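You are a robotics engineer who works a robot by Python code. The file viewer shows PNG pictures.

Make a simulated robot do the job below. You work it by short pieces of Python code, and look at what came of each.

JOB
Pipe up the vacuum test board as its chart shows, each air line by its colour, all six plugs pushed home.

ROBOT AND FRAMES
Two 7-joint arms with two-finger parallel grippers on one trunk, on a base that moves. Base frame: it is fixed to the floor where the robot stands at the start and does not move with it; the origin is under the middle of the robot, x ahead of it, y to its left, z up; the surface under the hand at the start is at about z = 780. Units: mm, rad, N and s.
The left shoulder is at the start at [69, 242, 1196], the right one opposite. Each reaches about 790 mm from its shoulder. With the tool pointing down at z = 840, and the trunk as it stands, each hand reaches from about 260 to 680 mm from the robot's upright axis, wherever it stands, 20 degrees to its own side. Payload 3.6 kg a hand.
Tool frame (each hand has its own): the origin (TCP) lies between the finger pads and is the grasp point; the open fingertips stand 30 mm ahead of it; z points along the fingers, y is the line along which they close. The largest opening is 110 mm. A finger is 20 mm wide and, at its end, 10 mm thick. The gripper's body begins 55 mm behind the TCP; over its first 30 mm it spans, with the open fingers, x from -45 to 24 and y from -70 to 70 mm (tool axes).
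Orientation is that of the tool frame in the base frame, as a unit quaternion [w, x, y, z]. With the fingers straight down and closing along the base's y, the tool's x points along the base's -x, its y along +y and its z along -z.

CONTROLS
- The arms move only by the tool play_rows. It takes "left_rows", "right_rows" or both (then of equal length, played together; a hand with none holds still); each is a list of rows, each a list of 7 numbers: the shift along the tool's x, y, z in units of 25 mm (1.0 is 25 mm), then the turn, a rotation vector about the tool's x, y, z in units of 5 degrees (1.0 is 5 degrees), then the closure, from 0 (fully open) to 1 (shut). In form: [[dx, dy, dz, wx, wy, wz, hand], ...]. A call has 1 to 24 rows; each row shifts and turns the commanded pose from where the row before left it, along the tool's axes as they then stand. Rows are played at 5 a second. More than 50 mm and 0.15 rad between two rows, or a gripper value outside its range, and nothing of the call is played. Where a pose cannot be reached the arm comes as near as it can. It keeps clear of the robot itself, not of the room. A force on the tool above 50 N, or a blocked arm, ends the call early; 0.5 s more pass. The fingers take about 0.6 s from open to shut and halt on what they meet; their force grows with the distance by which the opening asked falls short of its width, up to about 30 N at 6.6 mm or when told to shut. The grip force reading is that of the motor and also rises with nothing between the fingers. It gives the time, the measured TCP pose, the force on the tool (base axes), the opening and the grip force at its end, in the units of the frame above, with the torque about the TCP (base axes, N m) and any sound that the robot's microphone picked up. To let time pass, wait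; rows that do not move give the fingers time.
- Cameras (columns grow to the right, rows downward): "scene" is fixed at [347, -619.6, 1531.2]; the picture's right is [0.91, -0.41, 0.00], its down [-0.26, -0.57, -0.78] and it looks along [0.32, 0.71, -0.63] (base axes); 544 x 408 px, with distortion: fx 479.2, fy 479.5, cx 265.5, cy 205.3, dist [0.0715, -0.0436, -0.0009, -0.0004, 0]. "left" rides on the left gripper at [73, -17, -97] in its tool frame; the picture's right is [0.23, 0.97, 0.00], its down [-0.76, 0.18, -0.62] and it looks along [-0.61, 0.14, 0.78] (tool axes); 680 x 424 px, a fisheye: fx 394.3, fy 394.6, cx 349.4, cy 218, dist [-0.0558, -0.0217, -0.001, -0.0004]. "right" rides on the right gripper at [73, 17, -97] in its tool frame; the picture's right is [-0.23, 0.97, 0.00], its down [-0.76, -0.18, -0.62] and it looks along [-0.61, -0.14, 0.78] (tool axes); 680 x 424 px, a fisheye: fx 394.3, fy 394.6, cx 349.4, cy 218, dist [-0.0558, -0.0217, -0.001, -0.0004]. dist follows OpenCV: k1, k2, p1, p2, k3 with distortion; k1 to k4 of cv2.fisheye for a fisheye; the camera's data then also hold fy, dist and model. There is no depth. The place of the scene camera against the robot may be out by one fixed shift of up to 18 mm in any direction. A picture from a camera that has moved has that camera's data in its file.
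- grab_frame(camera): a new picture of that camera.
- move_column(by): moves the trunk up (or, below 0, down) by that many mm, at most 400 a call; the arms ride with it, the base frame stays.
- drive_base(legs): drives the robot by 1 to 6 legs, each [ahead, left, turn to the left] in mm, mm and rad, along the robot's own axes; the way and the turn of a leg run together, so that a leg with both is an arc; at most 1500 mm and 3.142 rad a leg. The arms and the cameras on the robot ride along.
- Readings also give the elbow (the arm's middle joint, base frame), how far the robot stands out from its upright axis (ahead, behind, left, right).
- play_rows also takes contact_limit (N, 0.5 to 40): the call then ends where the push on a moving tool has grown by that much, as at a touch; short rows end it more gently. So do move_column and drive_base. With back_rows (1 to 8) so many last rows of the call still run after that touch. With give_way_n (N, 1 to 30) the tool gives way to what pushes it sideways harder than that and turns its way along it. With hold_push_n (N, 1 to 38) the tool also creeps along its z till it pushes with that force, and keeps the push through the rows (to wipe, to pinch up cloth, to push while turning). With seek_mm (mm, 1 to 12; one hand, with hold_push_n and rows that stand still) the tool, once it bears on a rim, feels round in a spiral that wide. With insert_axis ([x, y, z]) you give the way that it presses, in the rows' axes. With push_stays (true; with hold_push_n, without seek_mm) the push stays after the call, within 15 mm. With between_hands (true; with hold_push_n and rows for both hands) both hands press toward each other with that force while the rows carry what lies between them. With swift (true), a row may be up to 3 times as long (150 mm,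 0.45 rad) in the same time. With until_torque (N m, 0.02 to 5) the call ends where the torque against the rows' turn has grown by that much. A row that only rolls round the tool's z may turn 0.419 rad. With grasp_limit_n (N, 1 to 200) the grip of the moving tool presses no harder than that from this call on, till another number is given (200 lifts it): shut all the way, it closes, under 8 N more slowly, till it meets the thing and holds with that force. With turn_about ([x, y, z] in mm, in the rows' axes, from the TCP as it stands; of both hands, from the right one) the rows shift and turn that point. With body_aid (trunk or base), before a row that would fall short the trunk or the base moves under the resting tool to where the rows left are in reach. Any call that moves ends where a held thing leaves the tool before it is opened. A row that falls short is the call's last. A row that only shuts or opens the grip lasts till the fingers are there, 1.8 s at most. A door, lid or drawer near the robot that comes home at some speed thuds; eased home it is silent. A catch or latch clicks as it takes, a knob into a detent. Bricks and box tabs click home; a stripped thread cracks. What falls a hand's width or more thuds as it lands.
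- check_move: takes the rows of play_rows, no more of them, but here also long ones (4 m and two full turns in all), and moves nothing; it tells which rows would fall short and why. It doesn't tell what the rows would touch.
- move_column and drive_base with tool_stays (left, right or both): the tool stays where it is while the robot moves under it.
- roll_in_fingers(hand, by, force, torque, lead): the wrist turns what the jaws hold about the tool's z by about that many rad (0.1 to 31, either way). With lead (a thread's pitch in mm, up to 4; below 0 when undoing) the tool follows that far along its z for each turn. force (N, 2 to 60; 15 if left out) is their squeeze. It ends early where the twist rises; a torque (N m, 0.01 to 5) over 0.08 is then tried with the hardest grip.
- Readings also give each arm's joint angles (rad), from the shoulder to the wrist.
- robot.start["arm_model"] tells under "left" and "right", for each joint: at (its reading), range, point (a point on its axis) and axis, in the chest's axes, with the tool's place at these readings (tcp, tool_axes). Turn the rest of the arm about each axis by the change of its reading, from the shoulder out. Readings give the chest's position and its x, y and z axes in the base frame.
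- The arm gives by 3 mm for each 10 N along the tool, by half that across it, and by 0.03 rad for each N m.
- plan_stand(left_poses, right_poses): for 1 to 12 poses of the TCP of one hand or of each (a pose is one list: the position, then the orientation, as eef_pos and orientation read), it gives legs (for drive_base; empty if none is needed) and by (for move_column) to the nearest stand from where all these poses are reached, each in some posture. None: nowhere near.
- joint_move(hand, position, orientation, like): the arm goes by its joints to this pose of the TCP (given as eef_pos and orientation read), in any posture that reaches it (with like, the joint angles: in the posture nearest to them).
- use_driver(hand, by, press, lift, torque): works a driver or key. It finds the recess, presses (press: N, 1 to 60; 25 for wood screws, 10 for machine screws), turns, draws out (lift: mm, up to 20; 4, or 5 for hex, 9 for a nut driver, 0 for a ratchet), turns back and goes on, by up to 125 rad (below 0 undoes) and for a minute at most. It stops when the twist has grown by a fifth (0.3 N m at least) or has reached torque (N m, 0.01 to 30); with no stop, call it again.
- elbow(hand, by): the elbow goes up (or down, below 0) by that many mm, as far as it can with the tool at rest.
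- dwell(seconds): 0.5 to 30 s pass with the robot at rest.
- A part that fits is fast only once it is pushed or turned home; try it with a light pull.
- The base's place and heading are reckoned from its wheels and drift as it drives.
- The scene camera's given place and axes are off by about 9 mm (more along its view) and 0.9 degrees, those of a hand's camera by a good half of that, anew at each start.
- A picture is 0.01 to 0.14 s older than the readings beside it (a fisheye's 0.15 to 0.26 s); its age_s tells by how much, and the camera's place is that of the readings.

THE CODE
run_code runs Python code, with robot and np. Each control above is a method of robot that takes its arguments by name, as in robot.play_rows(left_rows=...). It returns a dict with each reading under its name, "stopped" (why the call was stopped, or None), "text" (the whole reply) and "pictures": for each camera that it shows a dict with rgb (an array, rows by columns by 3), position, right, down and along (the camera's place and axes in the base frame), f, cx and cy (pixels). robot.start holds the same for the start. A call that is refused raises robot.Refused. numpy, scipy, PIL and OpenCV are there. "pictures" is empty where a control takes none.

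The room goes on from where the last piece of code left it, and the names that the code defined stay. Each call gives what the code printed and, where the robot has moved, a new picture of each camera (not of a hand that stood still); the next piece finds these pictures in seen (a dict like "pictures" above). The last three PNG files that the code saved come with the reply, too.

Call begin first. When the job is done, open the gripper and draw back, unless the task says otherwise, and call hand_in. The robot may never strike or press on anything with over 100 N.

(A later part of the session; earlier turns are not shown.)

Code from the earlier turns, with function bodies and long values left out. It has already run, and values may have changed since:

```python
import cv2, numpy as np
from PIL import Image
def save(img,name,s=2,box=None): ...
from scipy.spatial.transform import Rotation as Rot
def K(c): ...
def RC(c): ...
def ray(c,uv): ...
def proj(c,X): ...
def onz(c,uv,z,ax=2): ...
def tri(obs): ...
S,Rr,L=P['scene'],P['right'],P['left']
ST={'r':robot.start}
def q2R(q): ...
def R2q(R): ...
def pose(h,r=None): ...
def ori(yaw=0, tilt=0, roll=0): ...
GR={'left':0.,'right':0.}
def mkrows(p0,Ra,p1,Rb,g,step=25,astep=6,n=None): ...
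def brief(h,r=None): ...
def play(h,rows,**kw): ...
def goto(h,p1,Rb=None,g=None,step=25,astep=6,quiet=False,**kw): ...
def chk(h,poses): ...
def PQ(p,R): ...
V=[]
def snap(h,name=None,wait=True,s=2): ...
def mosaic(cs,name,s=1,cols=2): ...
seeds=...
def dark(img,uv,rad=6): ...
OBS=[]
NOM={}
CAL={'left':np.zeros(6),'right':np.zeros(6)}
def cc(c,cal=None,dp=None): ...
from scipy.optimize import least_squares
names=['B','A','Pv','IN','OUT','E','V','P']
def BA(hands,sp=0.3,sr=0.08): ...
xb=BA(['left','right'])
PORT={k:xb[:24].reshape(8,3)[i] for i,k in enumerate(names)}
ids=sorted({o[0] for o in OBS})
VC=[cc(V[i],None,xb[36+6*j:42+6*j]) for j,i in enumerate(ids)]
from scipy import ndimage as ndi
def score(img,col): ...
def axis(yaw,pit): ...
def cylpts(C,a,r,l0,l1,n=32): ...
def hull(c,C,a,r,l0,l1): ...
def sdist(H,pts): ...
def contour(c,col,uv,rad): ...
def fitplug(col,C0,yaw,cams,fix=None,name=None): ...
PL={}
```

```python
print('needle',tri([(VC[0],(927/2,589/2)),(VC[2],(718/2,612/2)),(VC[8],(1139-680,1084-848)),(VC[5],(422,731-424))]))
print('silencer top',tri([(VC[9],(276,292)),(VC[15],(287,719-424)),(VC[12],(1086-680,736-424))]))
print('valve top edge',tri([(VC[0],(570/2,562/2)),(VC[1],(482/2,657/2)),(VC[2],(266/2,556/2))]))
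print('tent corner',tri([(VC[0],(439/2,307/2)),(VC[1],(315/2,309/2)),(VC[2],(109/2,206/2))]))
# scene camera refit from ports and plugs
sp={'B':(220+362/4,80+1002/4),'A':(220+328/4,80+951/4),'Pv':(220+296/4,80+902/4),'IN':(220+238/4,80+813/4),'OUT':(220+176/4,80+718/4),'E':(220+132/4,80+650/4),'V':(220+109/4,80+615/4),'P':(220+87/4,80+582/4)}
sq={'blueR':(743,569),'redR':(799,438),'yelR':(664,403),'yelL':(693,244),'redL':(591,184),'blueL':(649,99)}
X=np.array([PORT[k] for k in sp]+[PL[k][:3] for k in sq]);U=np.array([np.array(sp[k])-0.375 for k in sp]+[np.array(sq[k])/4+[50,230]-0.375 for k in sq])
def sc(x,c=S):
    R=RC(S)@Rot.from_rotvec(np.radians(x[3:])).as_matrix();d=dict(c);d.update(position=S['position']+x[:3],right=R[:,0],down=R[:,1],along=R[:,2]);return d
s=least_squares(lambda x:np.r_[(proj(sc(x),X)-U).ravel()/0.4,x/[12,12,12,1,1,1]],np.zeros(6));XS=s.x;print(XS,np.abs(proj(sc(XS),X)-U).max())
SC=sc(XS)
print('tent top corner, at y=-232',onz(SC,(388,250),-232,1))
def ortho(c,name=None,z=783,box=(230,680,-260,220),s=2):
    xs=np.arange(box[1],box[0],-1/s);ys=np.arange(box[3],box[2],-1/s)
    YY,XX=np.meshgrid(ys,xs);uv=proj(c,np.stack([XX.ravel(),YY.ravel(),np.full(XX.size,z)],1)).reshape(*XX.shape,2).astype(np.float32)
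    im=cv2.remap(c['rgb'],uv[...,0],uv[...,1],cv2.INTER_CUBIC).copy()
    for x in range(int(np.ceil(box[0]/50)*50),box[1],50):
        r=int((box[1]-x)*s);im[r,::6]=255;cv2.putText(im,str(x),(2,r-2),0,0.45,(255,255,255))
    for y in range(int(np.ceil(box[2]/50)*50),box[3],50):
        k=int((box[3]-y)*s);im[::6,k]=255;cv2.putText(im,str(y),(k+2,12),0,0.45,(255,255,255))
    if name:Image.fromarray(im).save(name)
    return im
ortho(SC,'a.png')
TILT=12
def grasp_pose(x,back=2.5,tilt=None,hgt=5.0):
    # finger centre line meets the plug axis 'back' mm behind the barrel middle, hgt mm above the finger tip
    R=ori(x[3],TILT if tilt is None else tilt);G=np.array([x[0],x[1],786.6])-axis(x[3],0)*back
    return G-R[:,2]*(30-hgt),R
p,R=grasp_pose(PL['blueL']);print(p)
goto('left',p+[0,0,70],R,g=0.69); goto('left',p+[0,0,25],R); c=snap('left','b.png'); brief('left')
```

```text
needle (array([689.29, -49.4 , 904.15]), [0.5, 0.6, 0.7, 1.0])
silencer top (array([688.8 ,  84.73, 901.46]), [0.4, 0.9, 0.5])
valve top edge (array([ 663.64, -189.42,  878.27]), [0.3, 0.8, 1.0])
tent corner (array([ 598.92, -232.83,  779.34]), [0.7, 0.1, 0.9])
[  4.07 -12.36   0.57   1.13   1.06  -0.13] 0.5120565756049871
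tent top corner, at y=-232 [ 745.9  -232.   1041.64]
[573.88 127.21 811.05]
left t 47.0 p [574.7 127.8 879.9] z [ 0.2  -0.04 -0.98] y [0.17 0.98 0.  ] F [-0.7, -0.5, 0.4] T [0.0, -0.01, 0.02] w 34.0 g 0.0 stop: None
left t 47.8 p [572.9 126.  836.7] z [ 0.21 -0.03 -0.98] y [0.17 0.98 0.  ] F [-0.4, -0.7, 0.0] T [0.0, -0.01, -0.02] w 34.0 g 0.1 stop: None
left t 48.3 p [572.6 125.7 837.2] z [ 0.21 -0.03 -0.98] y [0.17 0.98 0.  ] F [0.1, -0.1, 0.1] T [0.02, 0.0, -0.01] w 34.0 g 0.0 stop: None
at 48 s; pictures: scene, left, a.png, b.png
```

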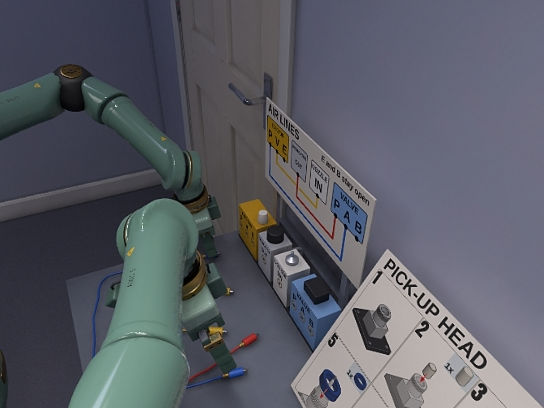

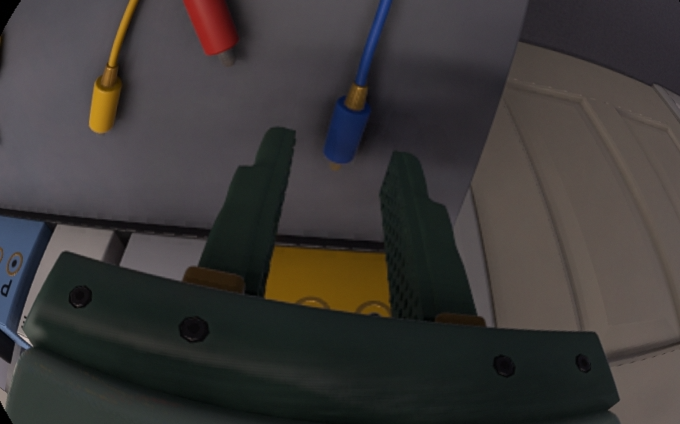

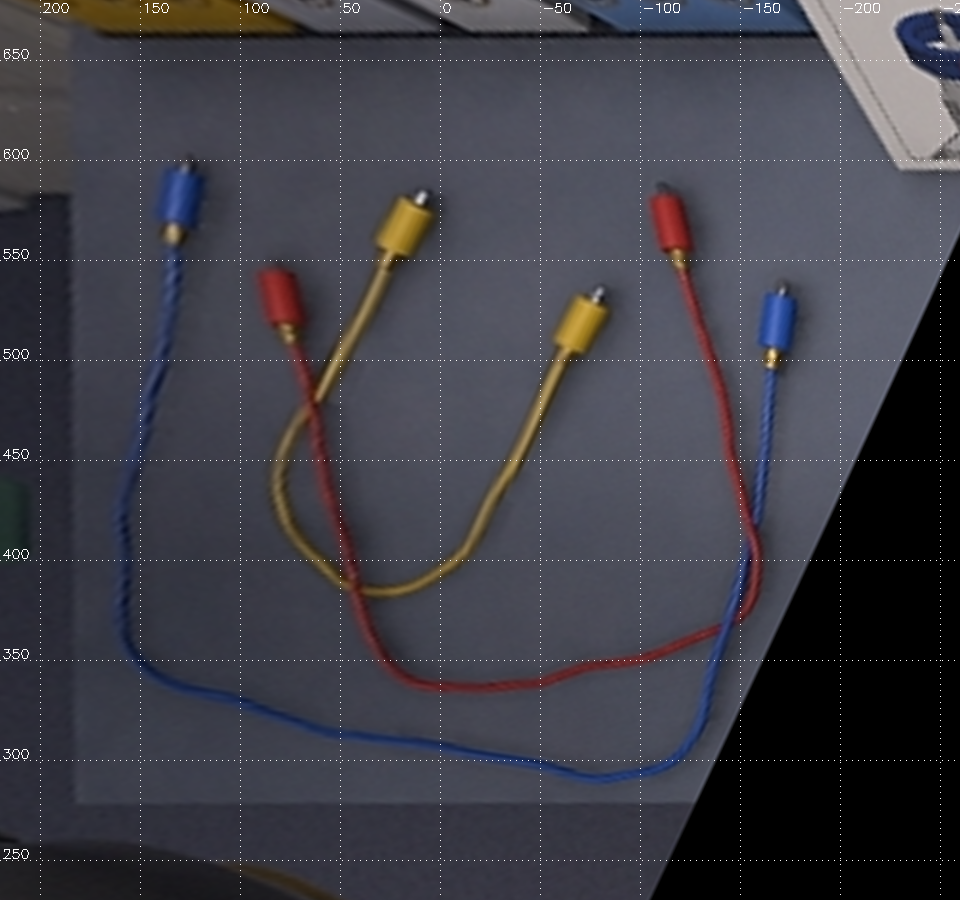

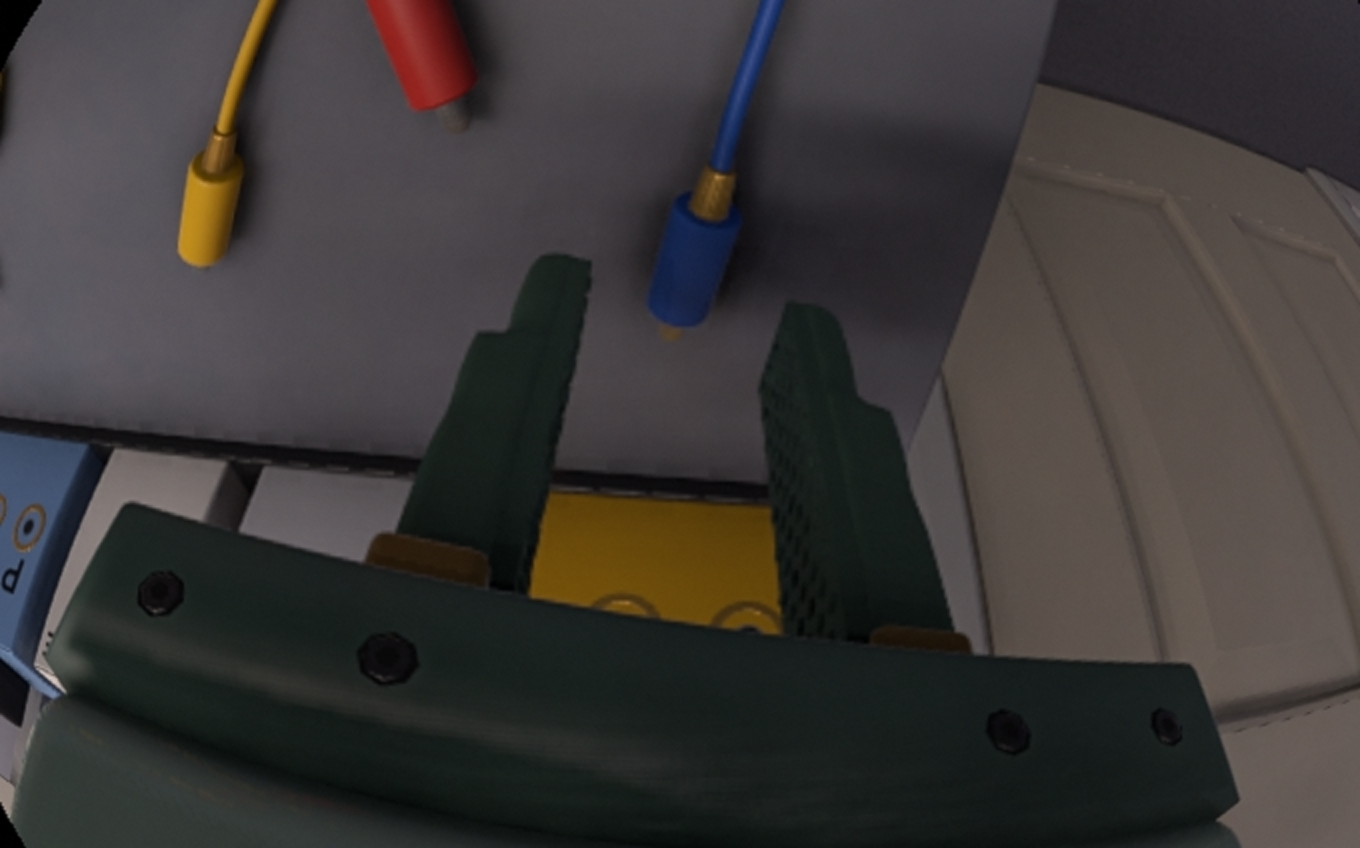

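```python
def camtool(h,c):
    x=CAL[h];R=NOM[h][1]@Rot.from_rotvec(np.radians(x[3:6])).as_matrix()
    d=dict(c);d.update(position=NOM[h][0]+x[:3],right=R[:,0],down=R[:,1],along=R[:,2]);return d
def zoom(img,u,s=5,size=(900,800)):
    M=np.array([[s,0,size[0]/2-s*u[0]],[0,s,size[1]/2-s*u[1]]],float)
    im=cv2.warpAffine(img,M,size,flags=cv2.INTER_CUBIC)
    return im,(lambda p:((np.array(p)-u)*s+np.array(size)/2).round().astype(np.int32))
def bright(im,g=0.65): return (255*(im/255.)**g).astype(np.uint8)
def drawfingers(im,T,ct,w):
    for sg in(-1,1):
        y=sg*w/2
        cv2.polylines(im,[T(proj(ct,[[10,y,0],[10,y,30],[-10,y,30],[-10,y,0]]))],False,(255,255,0),1)
        cv2.polylines(im,[T(proj(ct,[[10,y,30],[10,y+sg*10,30],[10,y+sg*10,15]]))],False,(255,255,0),1)
ct=camtool('left',c);im,T=zoom(bright(c['rgb']),(335,160));drawfingers(im,T,ct,34)
x=PL['blueL'];cv2.polylines(im,[T(hull(cc(c),x[:3],axis(x[3],0),6.8,-12.5,12.5))],True,(0,255,0),1)
Image.fromarray(im).save('a.png')
r=goto('left',p+[0,0,6],R); r=goto('left',p+[0,0,-4],R,step=1,contact_limit=3);print(r['text'])
c=snap('left');brief('left');im,T=zoom(bright(c['rgb']),(335,160));drawfingers(im,T,ct,34)
cv2.polylines(im,[T(hull(cc(c),x[:3],axis(x[3],0),6.8,-12.5,12.5))],True,(0,255,0),1);Image.fromarray(im).save('b.png')
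```

```text
left t 48.9 p [574.2 128.4 817.1] z [ 0.2  -0.04 -0.98] y [ 0.18  0.98 -0.01] F [-0.4, 0.1, 0.7] T [-0.01, 0.0, -0.01] w 34.0 g 0.1 stop: None
left t 51.0 p [575.1 127.6 812.1] z [ 0.21 -0.04 -0.98] y [0.18 0.98 0.  ] F [-0.3, -0.2, 0.7] T [-0.01, -0.03, 0.01] w 34.0 g 0.1 stop: stopped in row 8 (left hand): the force on the tool changed by as much as was asked; the commanded pose now lies on the row's line, as far along as the tool got
clock: 51.0
left_eef_pos: [575.1, 127.6, 812.1]
left_orientation: [0.105, 0.09, 0.99, -0.009]
left_wrist_force: [-0.3, -0.2, 0.7]
left_ft_torque: [-0.01, -0.03, 0.01]
left_gripper_width: 34.0
left_grip_force: 0.1
left_joint angles: [1.878, 0.494, -1.963, 1.641, 1.77, -1.285, 1.386]
left_elbow: [390.1, 366.6, 1099.4]
right_eef_pos: [468.8, -199.2, 978.6]
right_orientation: [0.132, 0.005, 0.991, -0.004]
right_wrist_force: [-0.4, -0.2, -0.3]
right_ft_torque: [0.04, 0.0, -0.01]
right_gripper_width: 109.9
right_grip_force: 0.0
right_joint angles: [2.332, 0.867, -1.916, 2.208, -2.016, 1.628, -2.314]
right_elbow: [302.8, -463.3, 1193.3]
left joints allow a turn about the tool's z of: [4.363, -1.745]
trunk travel left (down, up): [-210.0, 553.0]
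robot x, y, heading: [-2.5, 2.7, 0.002]
stands out: [608.0, 325.0, 439.0, 532.0]
chest position: [86.0, 0.3, 1096.6]
chest axes: [[0.9708, 0.0, -0.24], [0.0, 1.0, 0.0001], [0.24, -0.0001, 0.9708]]
stopped in row 8 (left hand): the force on the tool changed by as much as was asked; the commanded pose now lies on the row's line, as far along as the tool got
left t 51.5 p [575.  127.9 811.6] z [ 0.21 -0.04 -0.98] y [0.18 0.98 0.  ] F [0.7, -0.4, -0.1] T [-0.02, 0.0, 0.02] w 34.0 g 0.1 stop: None
at 52 s; pictures: scene, left, a.png, b.png
```

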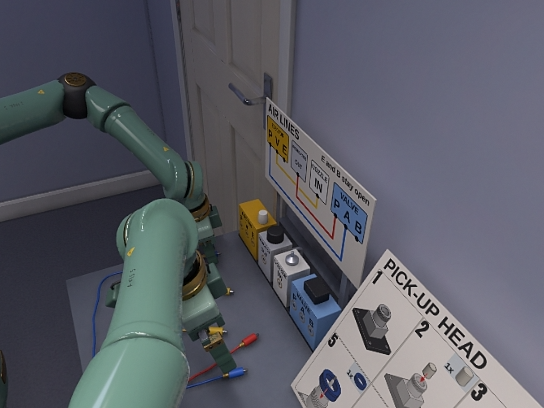

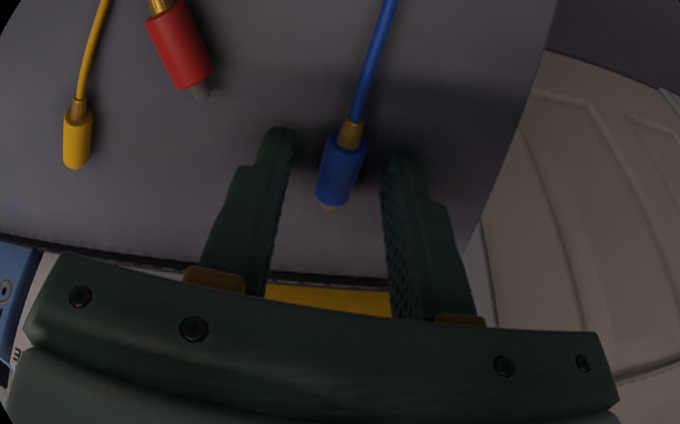

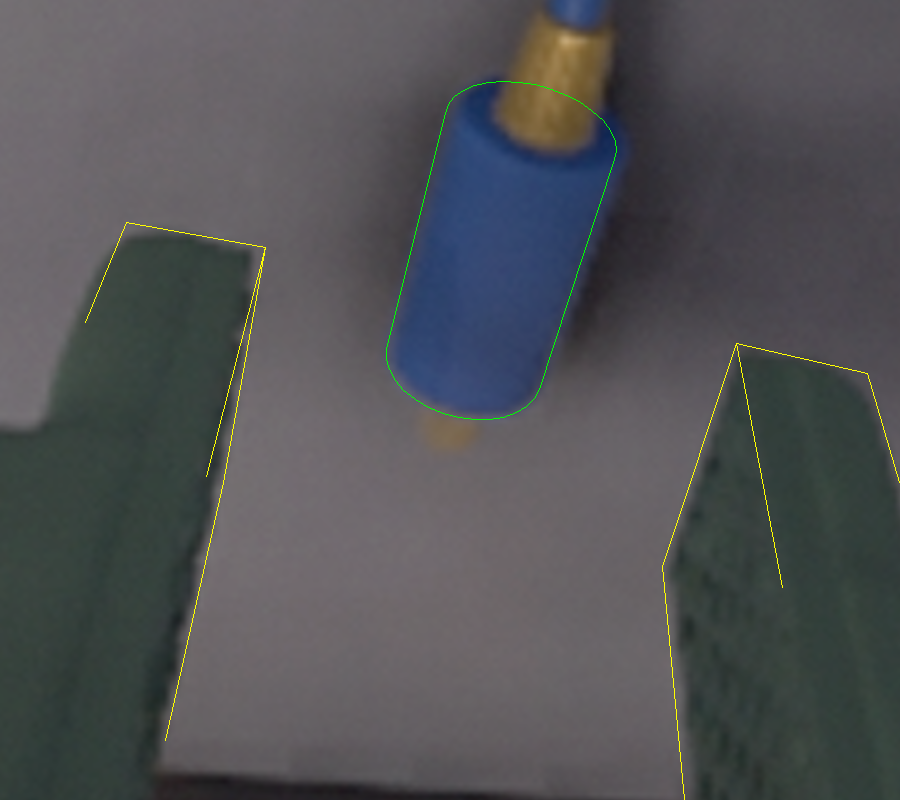

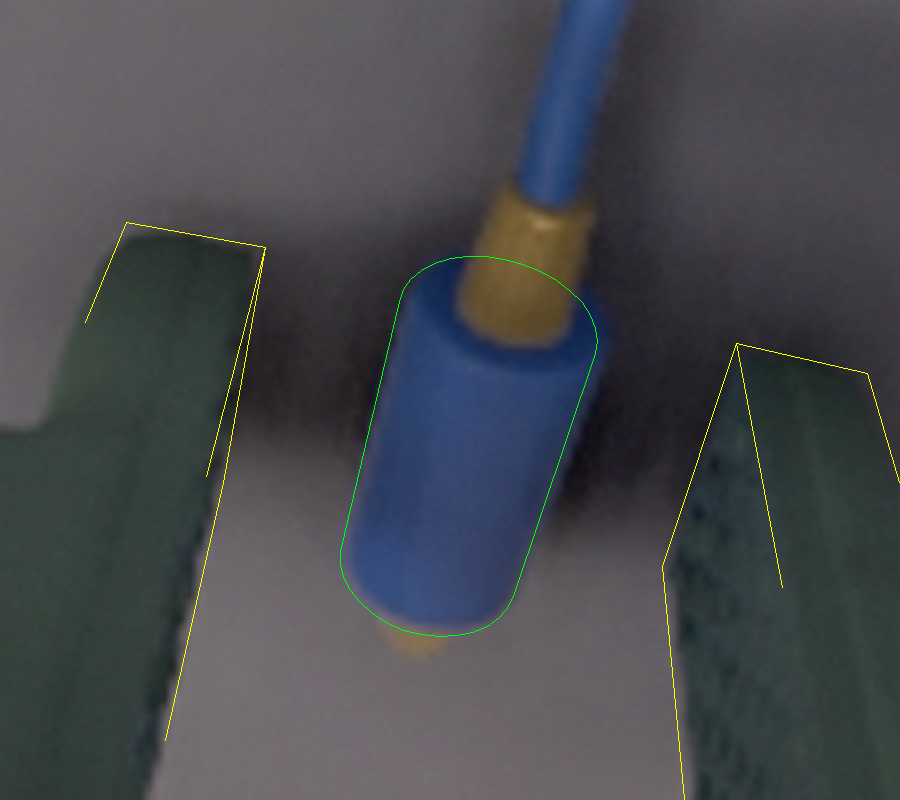

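```python
def rel(h,d,Rb=None,**kw):
    p0,Ra=pose(h);return goto(h,p0+np.array(d,float),Rb,**kw)
def grip(h,g,n=3):
    GR[h]=g;r=play(h,[[0,0,0,0,0,0,g]]*n);brief(h);return r
rel('left',[-1,0,0.6]);grip('left',1.0)
c0=snap('left');pg=pose('left')
rel('left',[0,0,45],step=10)
c=snap('left');brief('left')
ims=[]
for k in(c0,c):
    im,T=zoom(bright(k['rgb']),(335,160),5,(650,800));ims.append(im)
mosaic(ims,'a.png')
```

```text
left t 52.2 p [572.8 127.7 812.4] z [ 0.21 -0.04 -0.98] y [0.18 0.98 0.  ] F [0.3, 0.3, 0.5] T [0.01, -0.04, -0.01] w 34.0 g 0.0 stop: None
left t 53.1 p [573.3 127.6 812.8] z [ 0.2  -0.04 -0.98] y [0.18 0.98 0.  ] F [-0.4, -0.8, -0.4] T [0.01, 0.02, 0.02] w 12.9 g 30.0 stop: None
left t 55.1 p [573.5 127.3 857.5] z [ 0.2  -0.04 -0.98] y [0.18 0.98 0.  ] F [0.1, -0.5, 0.5] T [-0.03, 0.02, 0.0] w 12.9 g 29.7 stop: None
left t 55.6 p [573.5 127.5 857.6] z [ 0.2  -0.04 -0.98] y [0.18 0.98 0.  ] F [-0.1, -0.4, 0.6] T [-0.01, 0.01, 0.03] w 12.9 g 30.0 stop: None
at 56 s; pictures: scene, left, a.png
```

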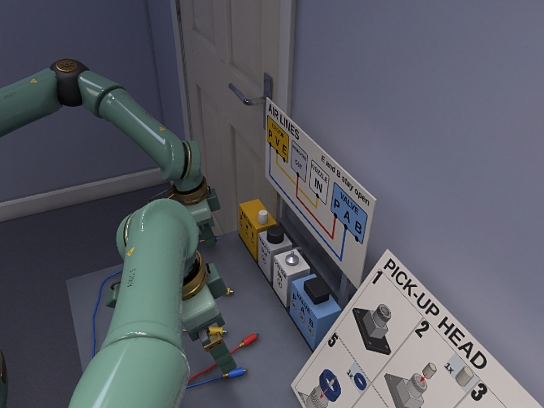

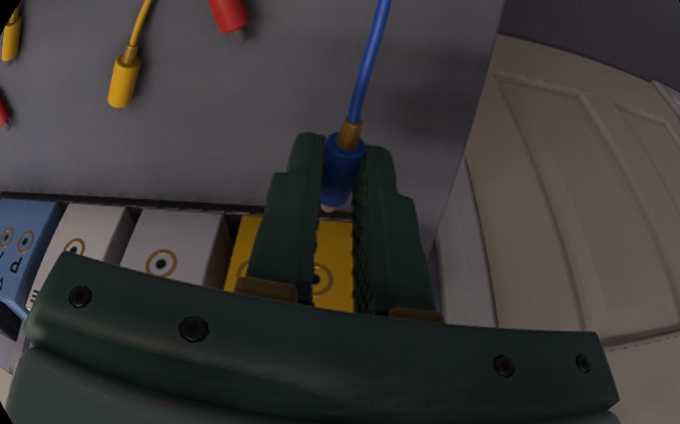

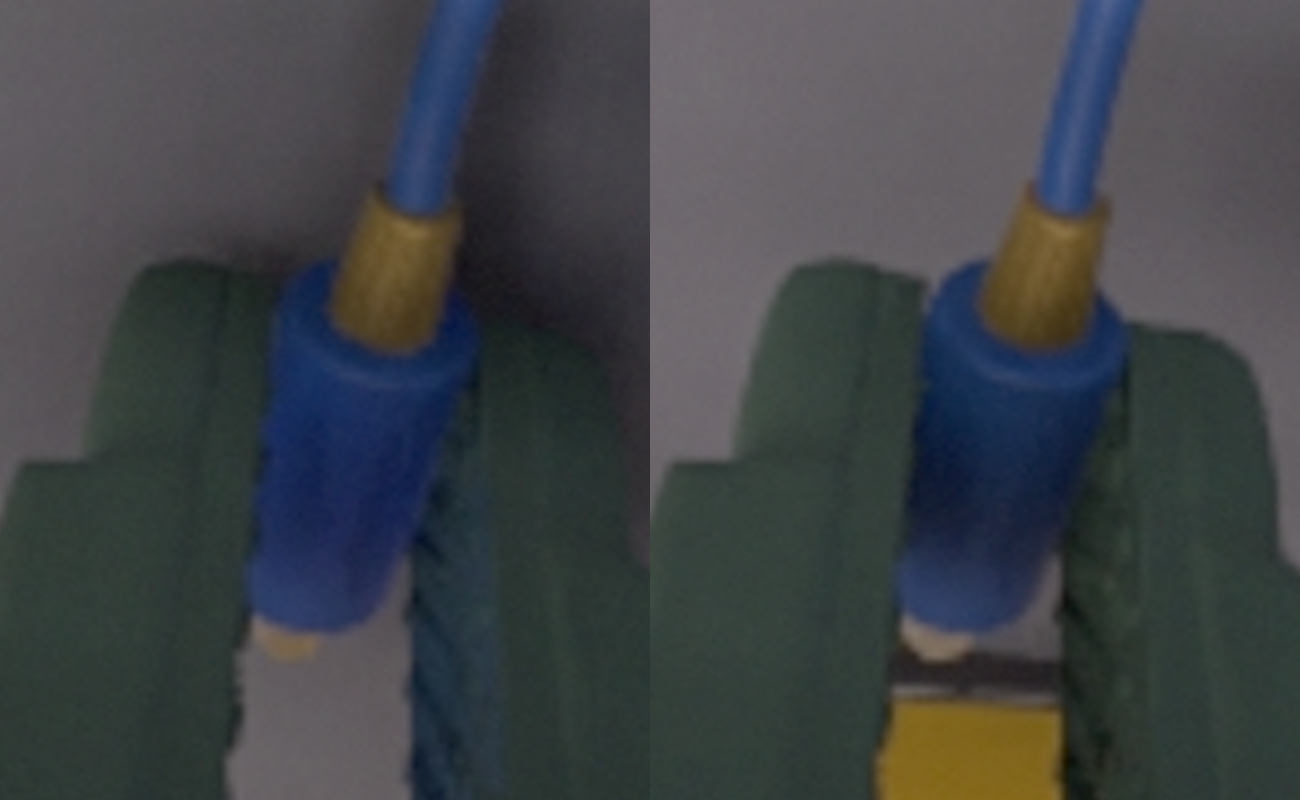

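```python
RB,LB,RP,LP,LF=6.9,25.,2.2,9.,10.
def drawplug(im,T,c,C,a,col=(0,255,0)):
    for r,l0,l1 in((RB,-LB/2,LB/2),(RP,LB/2,LB/2+LP),(3.3,-LB/2-LF,-LB/2)):
        cv2.polylines(im,[T(hull(c,C,a,r,l0,l1))],True,col,1)
    t=np.linspace(0,2*np.pi,40);cv2.polylines(im,[T(proj(c,cylpts(C,a,RB,-LB/2,-LB/2)[:32]))],True,col,1)
ims=[]
xy=PL['yelL'].copy();xy[:3]+=axis(xy[3],0)*(xy[6]-25)/2;xy[6]=25;PL['yelL']=xy
for i,k in((3,'yelL'),(7,'yelL'),(4,'redR'),(7,'blueR'),(13,'blueL'),(16,'redL')):
    x=PL[k];im,T=zoom(bright(VC[i]['rgb']),proj(VC[i],x[:3]),5,(450,450));drawplug(im,T,VC[i],x[:3],axis(x[3],0));ims.append(im)
mosaic(ims,'a.png',1,3)
def toolpose_cam(c):
    h=c['hand'];Rt=Rot.from_matrix(RC(c)).as_matrix()@NOM[h][1].T
    return c['position']-Rt@NOM[h][0],Rt
ctouch=V[-3]
xt=fitplug('b',PL['blueL'][:3],-10,[cc(ctouch)],fix={2:786.6,4:0,5:6.8,6:24.5})
pt,Rt=toolpose_cam(ctouch);print(pt,ctouch['tp'],'plug in tool at touch',Rt.T@(xt[:3]-pt),Rt.T@axis(xt[3],0))
pt,Rt=toolpose_cam(c0);print(pt,c0['tp'],'plug in tool at grip',Rt.T@(xt[:3]-pt),Rt.T@axis(xt[3],0))
Ct=Rt.T@(xt[:3]-pt);at=Rt.T@axis(xt[3],0)
im,T=zoom(bright(c['rgb']),(338,165),7,(700,850));drawplug(im,T,camtool('left',c),Ct,at);Image.fromarray(im).save('b.png')
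```

```text
b 1 [580.69 126.22 786.6  -12.02   0.     6.8   24.5 ] med 0.42
[575.05 127.55 811.93] [575.  127.9 811.6] plug in tool at touch [-0.35 -0.31 25.98] [-0.98 -0.03  0.21]
[573.5  126.07 813.68] [573.3 127.6 812.8] plug in tool at grip [-1.24  1.42 27.95] [-0.98 -0.03  0.21]
at 56 s; pictures: a.png, b.png
```

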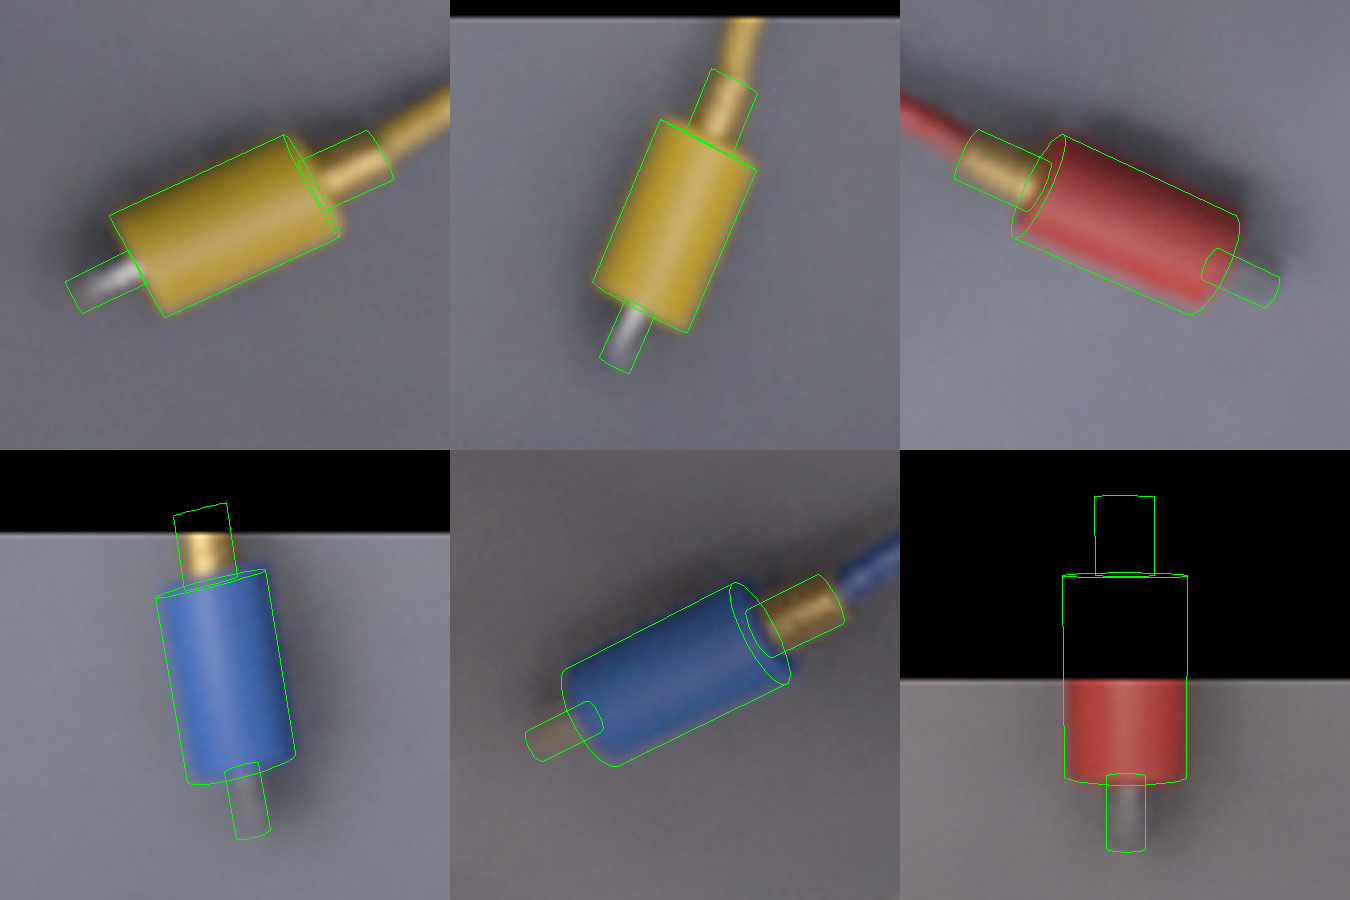

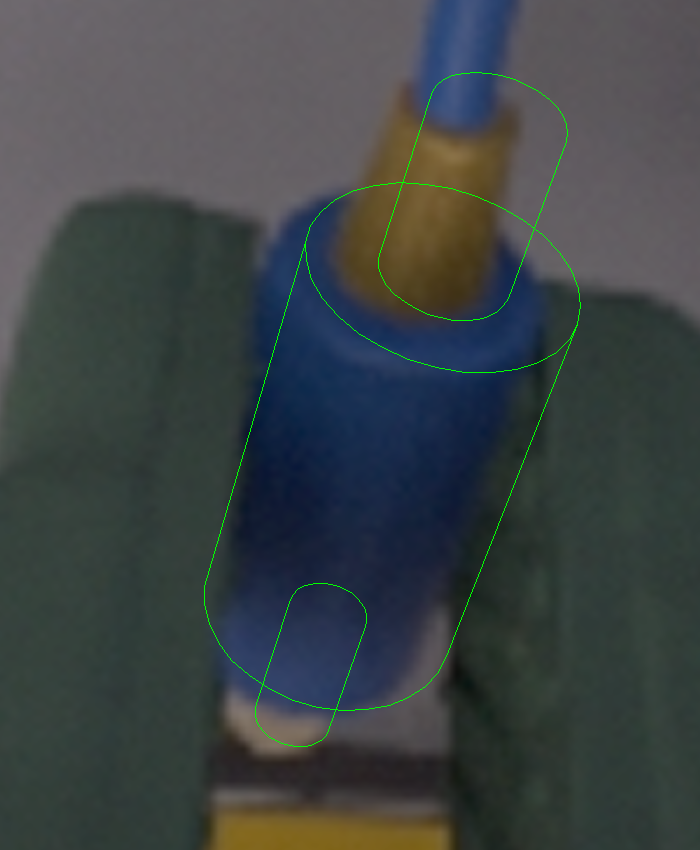

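```python
RP=2.7
AT=np.array([-np.cos(np.radians(TILT)),0,np.sin(np.radians(TILT))])
Ct=np.array([-1.2,-0.3,26.9]);at=AT.copy()
def pre_pose(port,Ct,gap,R=None):
    R=ori(0,TILT) if R is None else R
    tip=Ct+at*(LB/2+LP);return PORT[port]-[gap,0,0]-R@tip,R
def findports(c,skip=(),show=None):
    k=cc(c);out={};g=c['rgb'].astype(float).max(2)
    for n in names:
        if n in skip: continue
        u=proj(k,PORT[n]);d=np.linalg.norm(PORT[n]-k['position'])
        if not(10<u[0]<670 and 10<u[1]<300):continue
        rad=max(3.5,394/d*4.6*np.sqrt(abs(PORT[n][0]-k['position'][0])/d)*0.9)
        w=dark(c['rgb'],u,rad)
        t=np.linspace(0,2*np.pi,16,endpoint=False);ring=proj(k,PORT[n]+6*np.stack([0*t,np.cos(t),np.sin(t)],1))+(w-u)
        rv=ndi.map_coordinates(g,ring[:,::-1].T,order=1);cv=ndi.map_coordinates(g,w[::-1,None],order=1)[0]
        if np.linalg.norm(w-u)<5 and rv.min()>0.72*np.median(rv) and cv<0.6*np.median(rv): out[n]=w
    return out
def pnp(c,pts):
    ks=list(pts)
    if not ks: return cc(c),np.zeros(6)
    X=np.array([PORT[n] for n in ks]);U=np.array([pts[n] for n in ks])
    f=lambda x:np.r_[(proj(cc(c,None,x),X).reshape(-1,2)-U).ravel()/0.15,x/[.6,.6,.6,.1,.1,.1]]
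    s=least_squares(f,np.zeros(6),loss='soft_l1');return cc(c,None,s.x),s.x
def tool2base(k,h):
    ct=camtool(h,k);Rt=RC(k)@RC(ct).T;return k['position']-Rt@ct['position'],Rt
def check(h,port,Ct,name='a.png',skip=()):
    c=snap(h);pts=findports(c,skip);k,dp=pnp(c,pts);pt,Rt=tool2base(k,h)
    tip=pt+Rt@(Ct+at*(LB/2+LP));a=Rt@at
    print('ports',list(pts),'dp',dp,'tcp vis',pt,'read',c['tp']);print('tip-port',tip-PORT[port],'axis yaw,pitch',np.degrees([a[1],a[2]]),'F',ST['r'][h+'_wrist_force'])
    ct=camtool(h,c);im,T=zoom(bright(c['rgb']),proj(ct,Ct)+[0,12],6,(650,850));im2=im.copy();drawplug(im,T,ct,Ct,at)
    t=np.linspace(0,2*np.pi,40)
    for r in(3,9):cv2.polylines(im,[T(proj(k,PORT[port]+r*np.stack([0*t,np.cos(t),np.sin(t)],1)))],True,(255,0,255),1)
    mosaic([im,im2],name);return tip-PORT[port],c
p,R=pre_pose('P',Ct,20);goto('left',p,R,step=10,astep=3)
e,c=check('left','P',Ct,'a.png')
p,R=pre_pose('P',Ct,5);goto('left',p,R,step=5)
e,c=check('left','P',Ct,'b.png')
```

```text
left t 56.9 p [613.1 146.5 853.8] z [ 0.21  0.   -0.98] y [-0.  1.  0.] F [0.6, -0.1, 0.0] T [0.03, 0.04, 0.02] w 12.9 g 30.1 stop: None
ports ['OUT', 'E'] dp [-0.45 -0.82 -0.4  -0.03  0.04 -0.03] tcp vis [613.84 146.   853.68] read [613.  146.3 853.7]
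tip-port [-20.03  -0.55  -1.2 ] axis yaw,pitch [ 0.19 -0.06] F [-0.9, 0.1, 0.4]
left t 58.5 p [629.5 147.6 855.3] z [ 0.2  -0.   -0.98] y [-0.  1. -0.] F [-0.3, -0.7, -0.8] T [-0.01, 0.0, -0.05] w 12.9 g 29.9 stop: None
ports ['OUT', 'E', 'V'] dp [-0.78 -1.18 -0.02 -0.03  0.03 -0.08] tcp vis [629.83 146.87 855.79] read [629.1 147.5 855.2]
tip-port [-4.14  0.1   0.82] axis yaw,pitch [ 0.17 -0.26] F [0.0, -0.5, -0.6]
at 59 s; pictures: scene, left, a.png, b.png
```

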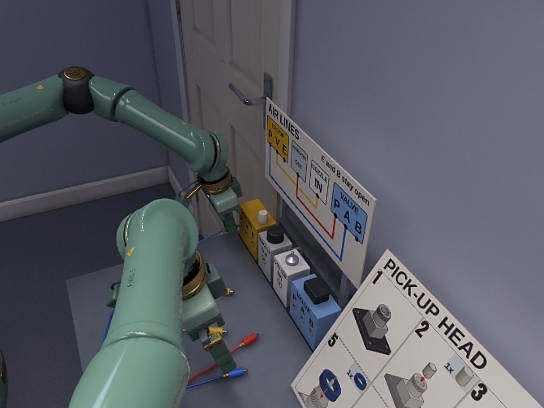

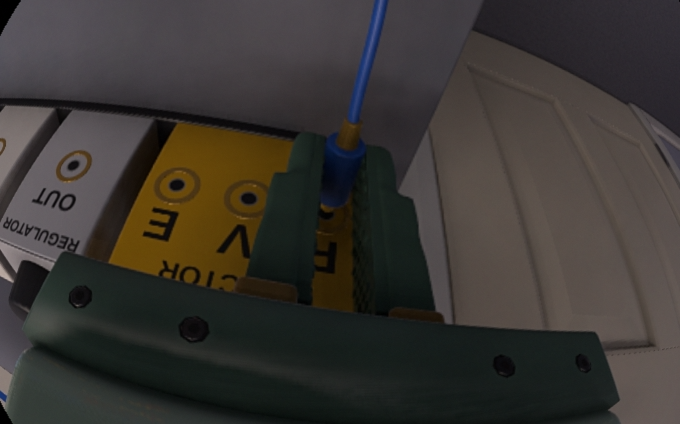

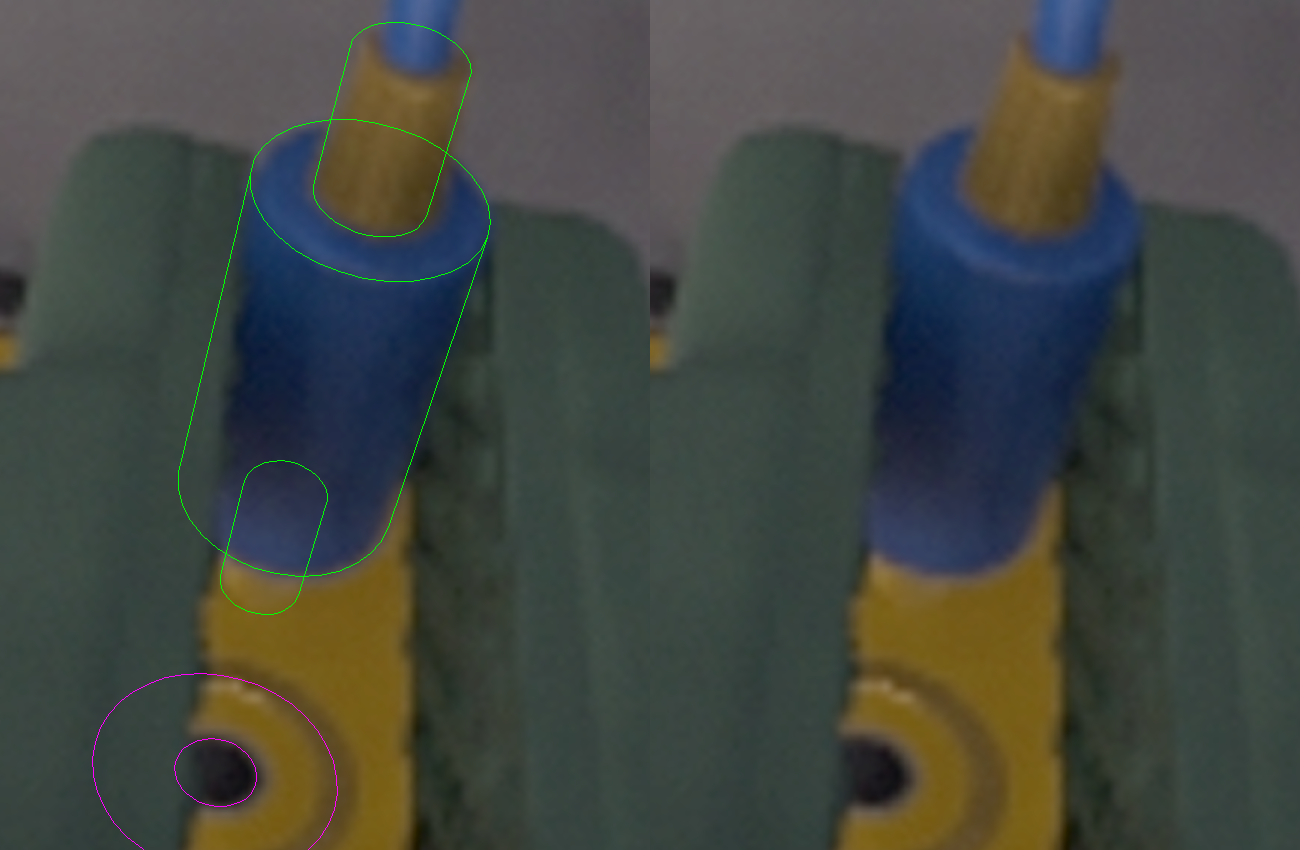

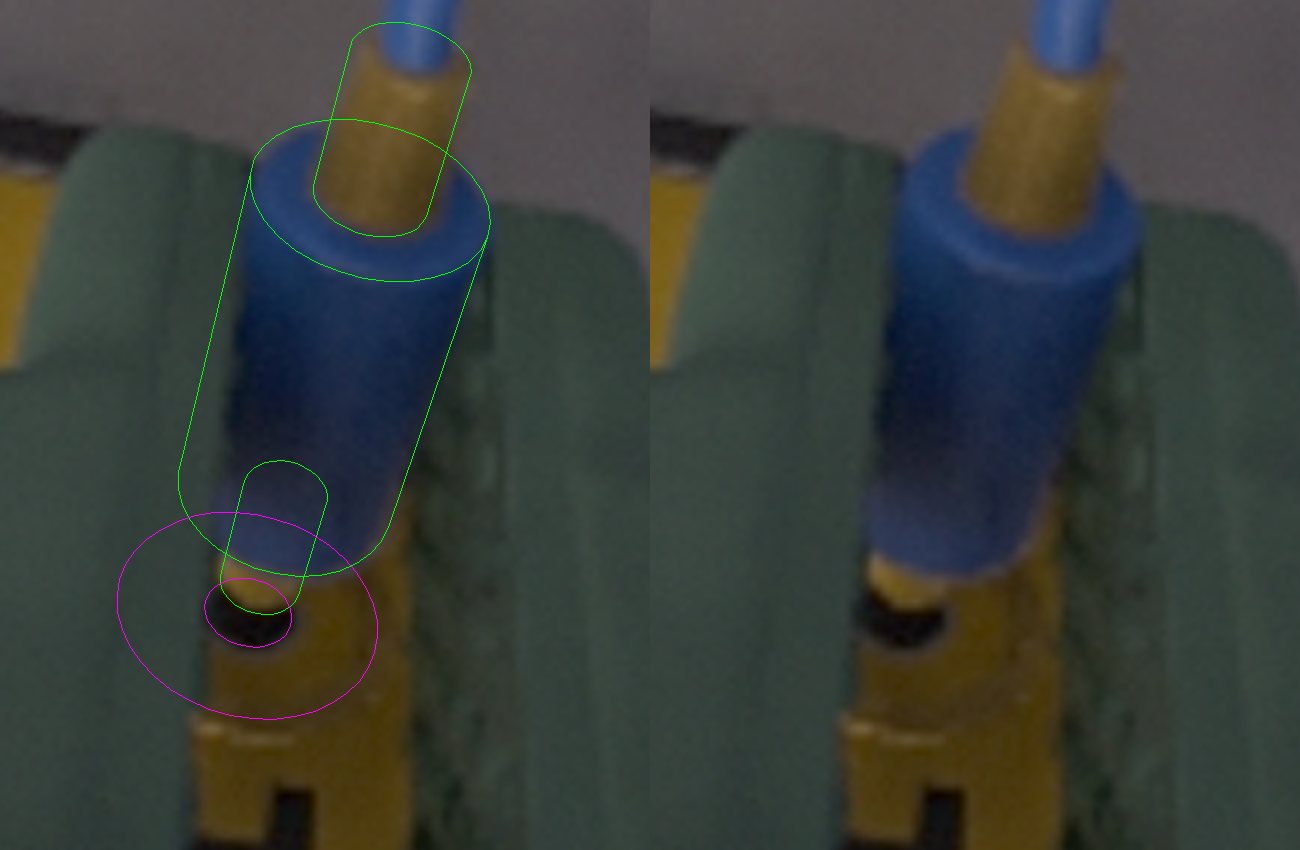

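```python
rel('left',[0,-e[1],-e[2]])
r=rel('left',[15,0,0],step=0.8,contact_limit=5);print(r['text'].split('\n')[-1]);print({k:v for k,v in r.items() if 'sound' in k or 'heard' in k})
e,c=check('left','P',Ct,'a.png');brief('left')
```

```text
left t 59.8 p [627.9 147.9 854.6] z [ 0.2  -0.   -0.98] y [-0.  1. -0.] F [0.6, -0.3, 0.1] T [0.0, 0.01, -0.04] w 12.9 g 30.0 stop: None
left t 61.5 p [632.4 147.5 854.6] z [ 0.2  -0.   -0.98] y [-0.  1. -0.] F [-1.0, 0.5, 2.5] T [-0.05, -0.02, 0.01] w 12.9 g 29.6 stop: stopped in row 6 (left hand): the force on the tool changed by as much as was asked; the commanded pose now lies on the row's line, as far along as the tool got
stopped in row 6 (left hand): the force on the tool changed by as much as was asked; the commanded pose now lies on the row's line, as far along as the tool got
{}
ports ['OUT', 'E', 'V', 'P'] dp [ 0.68  0.57 -0.77 -0.02  0.    0.05] tcp vis [632.89 146.7  854.86] read [632.4 147.5 854.6]
tip-port [-1.01 -0.08 -0.04] axis yaw,pitch [ 0.22 -0.11] F [-0.9, -0.4, 1.8]
left t 62.0 p [632.4 147.5 854.6] z [ 0.2  -0.   -0.98] y [-0.  1. -0.] F [-0.9, -0.4, 1.8] T [0.02, -0.06, -0.06] w 12.9 g 29.3 stop: None
at 62 s; pictures: scene, left, a.png
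```

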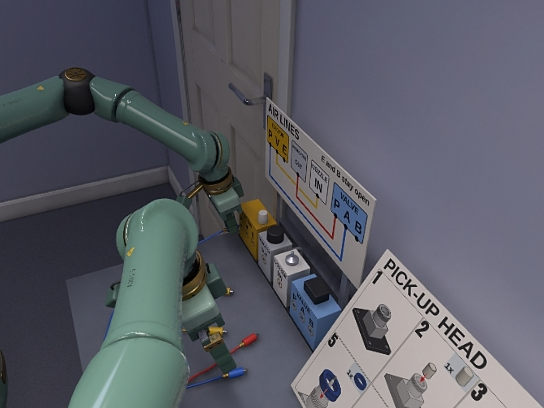

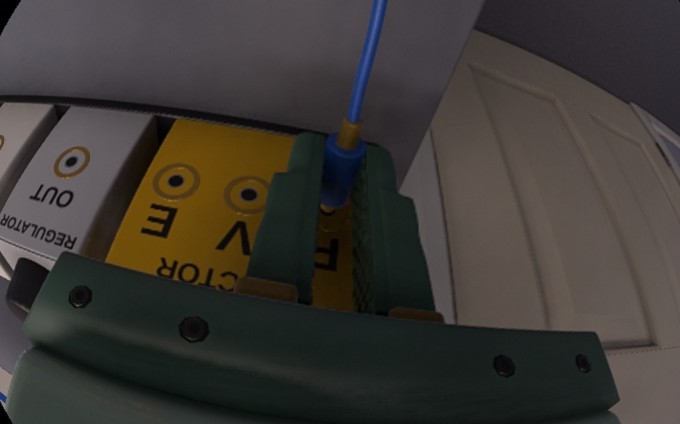

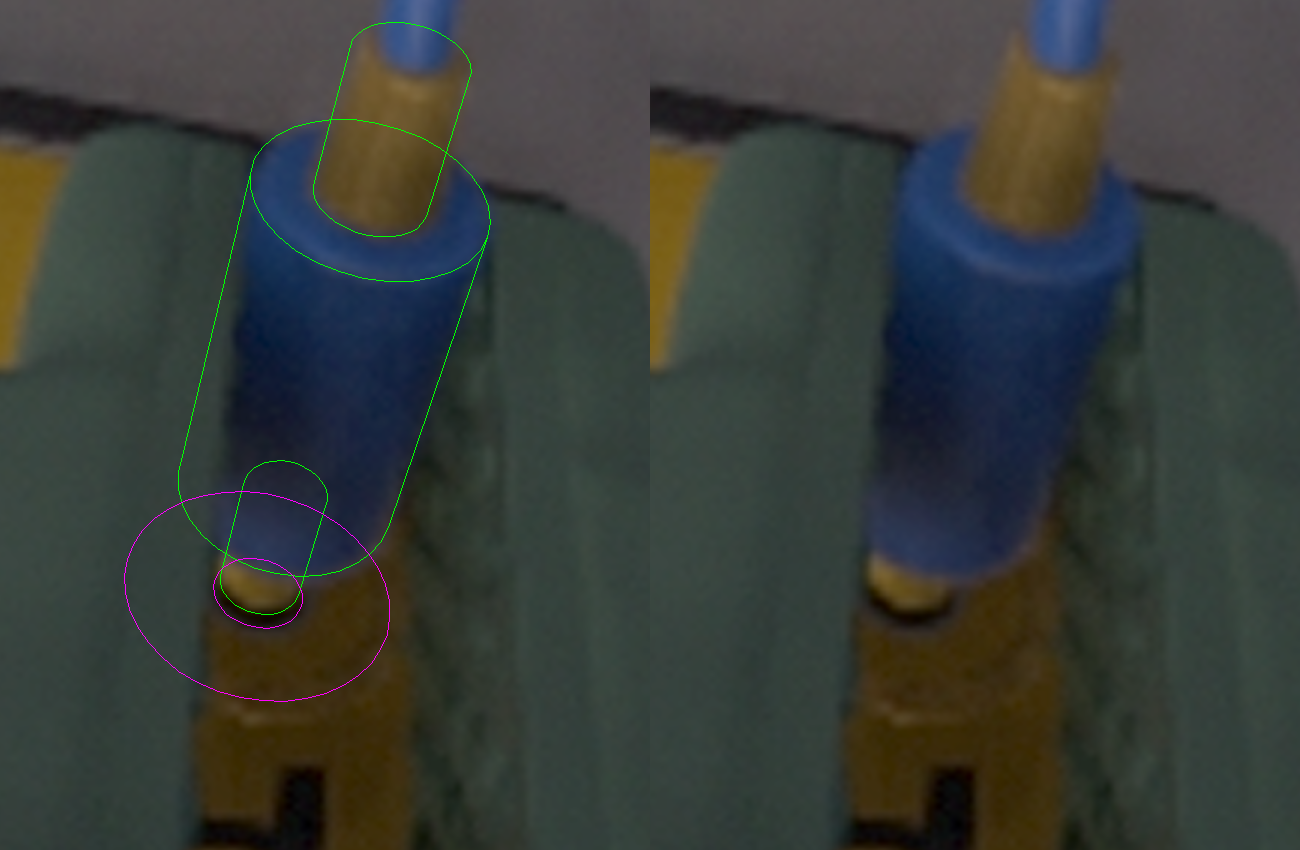

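```python
def stepin(h,d,hold=3):
    p0,Ra=pose(h);dd=Ra.T@np.array(d,float)/25
    r=play(h,[[*map(float,dd),0,0,0,GR[h]]]+[[0,0,0,0,0,0,GR[h]]]*hold)
    snd=[l for l in r['text'].split('\n') if any(w in l.lower() for w in('sound','click','heard','microphone','thud','crack','left the'))]
    F=np.array(r[h+'_wrist_force']);print('d',np.array(d,float),'p',r[h+'_eef_pos'],'F',F,'T',r[h+'_ft_torque'],'w',r[h+'_gripper_width'],r['stopped'] or '',snd or '');return F,r
F,r=stepin('left',[0,0,0.7]);print(r['text'])
for i in range(6):
    F,r=stepin('left',[1,0,0])
    if np.linalg.norm(F)>9:break
e,c=check('left','P',Ct,'a.png')
```

```text
d [0.  0.  0.7] p [632.4, 147.5, 854.6] F [ 0.4 -0.7  1.5] T [0.0, -0.05, -0.02] w 12.9  
clock: 62.9
left_eef_pos: [632.4, 147.5, 854.6]
left_orientation: [0.103, -0.002, 0.995, -0.002]
left_wrist_force: [0.4, -0.7, 1.5]
left_mean force: [-0.29, -0.64, 1.82]
left_ft_torque: [0.0, -0.05, -0.02]
left_gripper_width: 12.9
left_grip_force: 29.4
left_joint angles: [1.922, 0.442, -1.916, 1.389, 1.944, -1.384, 1.365]
left_elbow: [398.6, 350.0, 1114.9]
right_eef_pos: [468.8, -199.3, 978.5]
right_orientation: [0.132, 0.005, 0.991, -0.004]
right_wrist_force: [0.1, -0.5, 0.0]
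right_mean force: [0.44, -0.18, 0.0]
right_ft_torque: [-0.01, -0.02, -0.03]
right_gripper_width: 109.9
right_grip_force: 0.0
right_joint angles: [2.332, 0.867, -1.916, 2.208, -2.016, 1.628, -2.314]
right_elbow: [302.8, -463.3, 1193.3]
left joints allow a turn about the tool's z of: [4.363, -1.92]
trunk travel left (down, up): [-210.0, 553.0]
robot x, y, heading: [-2.5, 2.7, 0.002]
stands out: [664.0, 325.0, 426.0, 532.0]
chest position: [86.0, 0.2, 1096.7]
chest axes: [[0.9708, 0.0, -0.24], [0.0, 1.0, 0.0002], [0.24, -0.0002, 0.9708]]
d [1. 0. 0.] p [632.7, 148.0, 856.9] F [-0.3 -0.2 -0.3] T [-0.04, -0.01, -0.01] w 12.9  
d [1. 0. 0.] p [634.6, 146.3, 854.8] F [-1.6  1.8 -1.7] T [0.08, 0.06, 0.04] w 12.9  
d [1. 0. 0.] p [635.1, 148.0, 855.2] F [-1.1  0.1 -0.5] T [0.02, 0.05, 0.06] w 12.9  
d [1. 0. 0.] p [635.3, 148.0, 855.2] F [-2.9  0.5 -1.1] T [0.02, 0.09, 0.01] w 12.9  
d [1. 0. 0.] p [636.4, 147.0, 855.3] F [-6.6  1.2 -1.6] T [0.0, 0.14, 0.03] w 12.9  
d [1. 0. 0.] p [636.9, 146.9, 855.4] F [-6.6  0.8  0.1] T [0.05, 0.16, 0.02] w 12.9  
ports ['OUT', 'E', 'V'] dp [-0.74 -1.08 -0.64  0.    0.05 -0.12] tcp vis [636.94 146.95 855.36] read [636.9 146.9 855.4]
tip-port [ 2.86 -0.04  0.28] axis yaw,pitch [-0.19 -0.5 ] F [-6.8, 1.0, -1.2]
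at 69 s; pictures: scene, left, a.png
```

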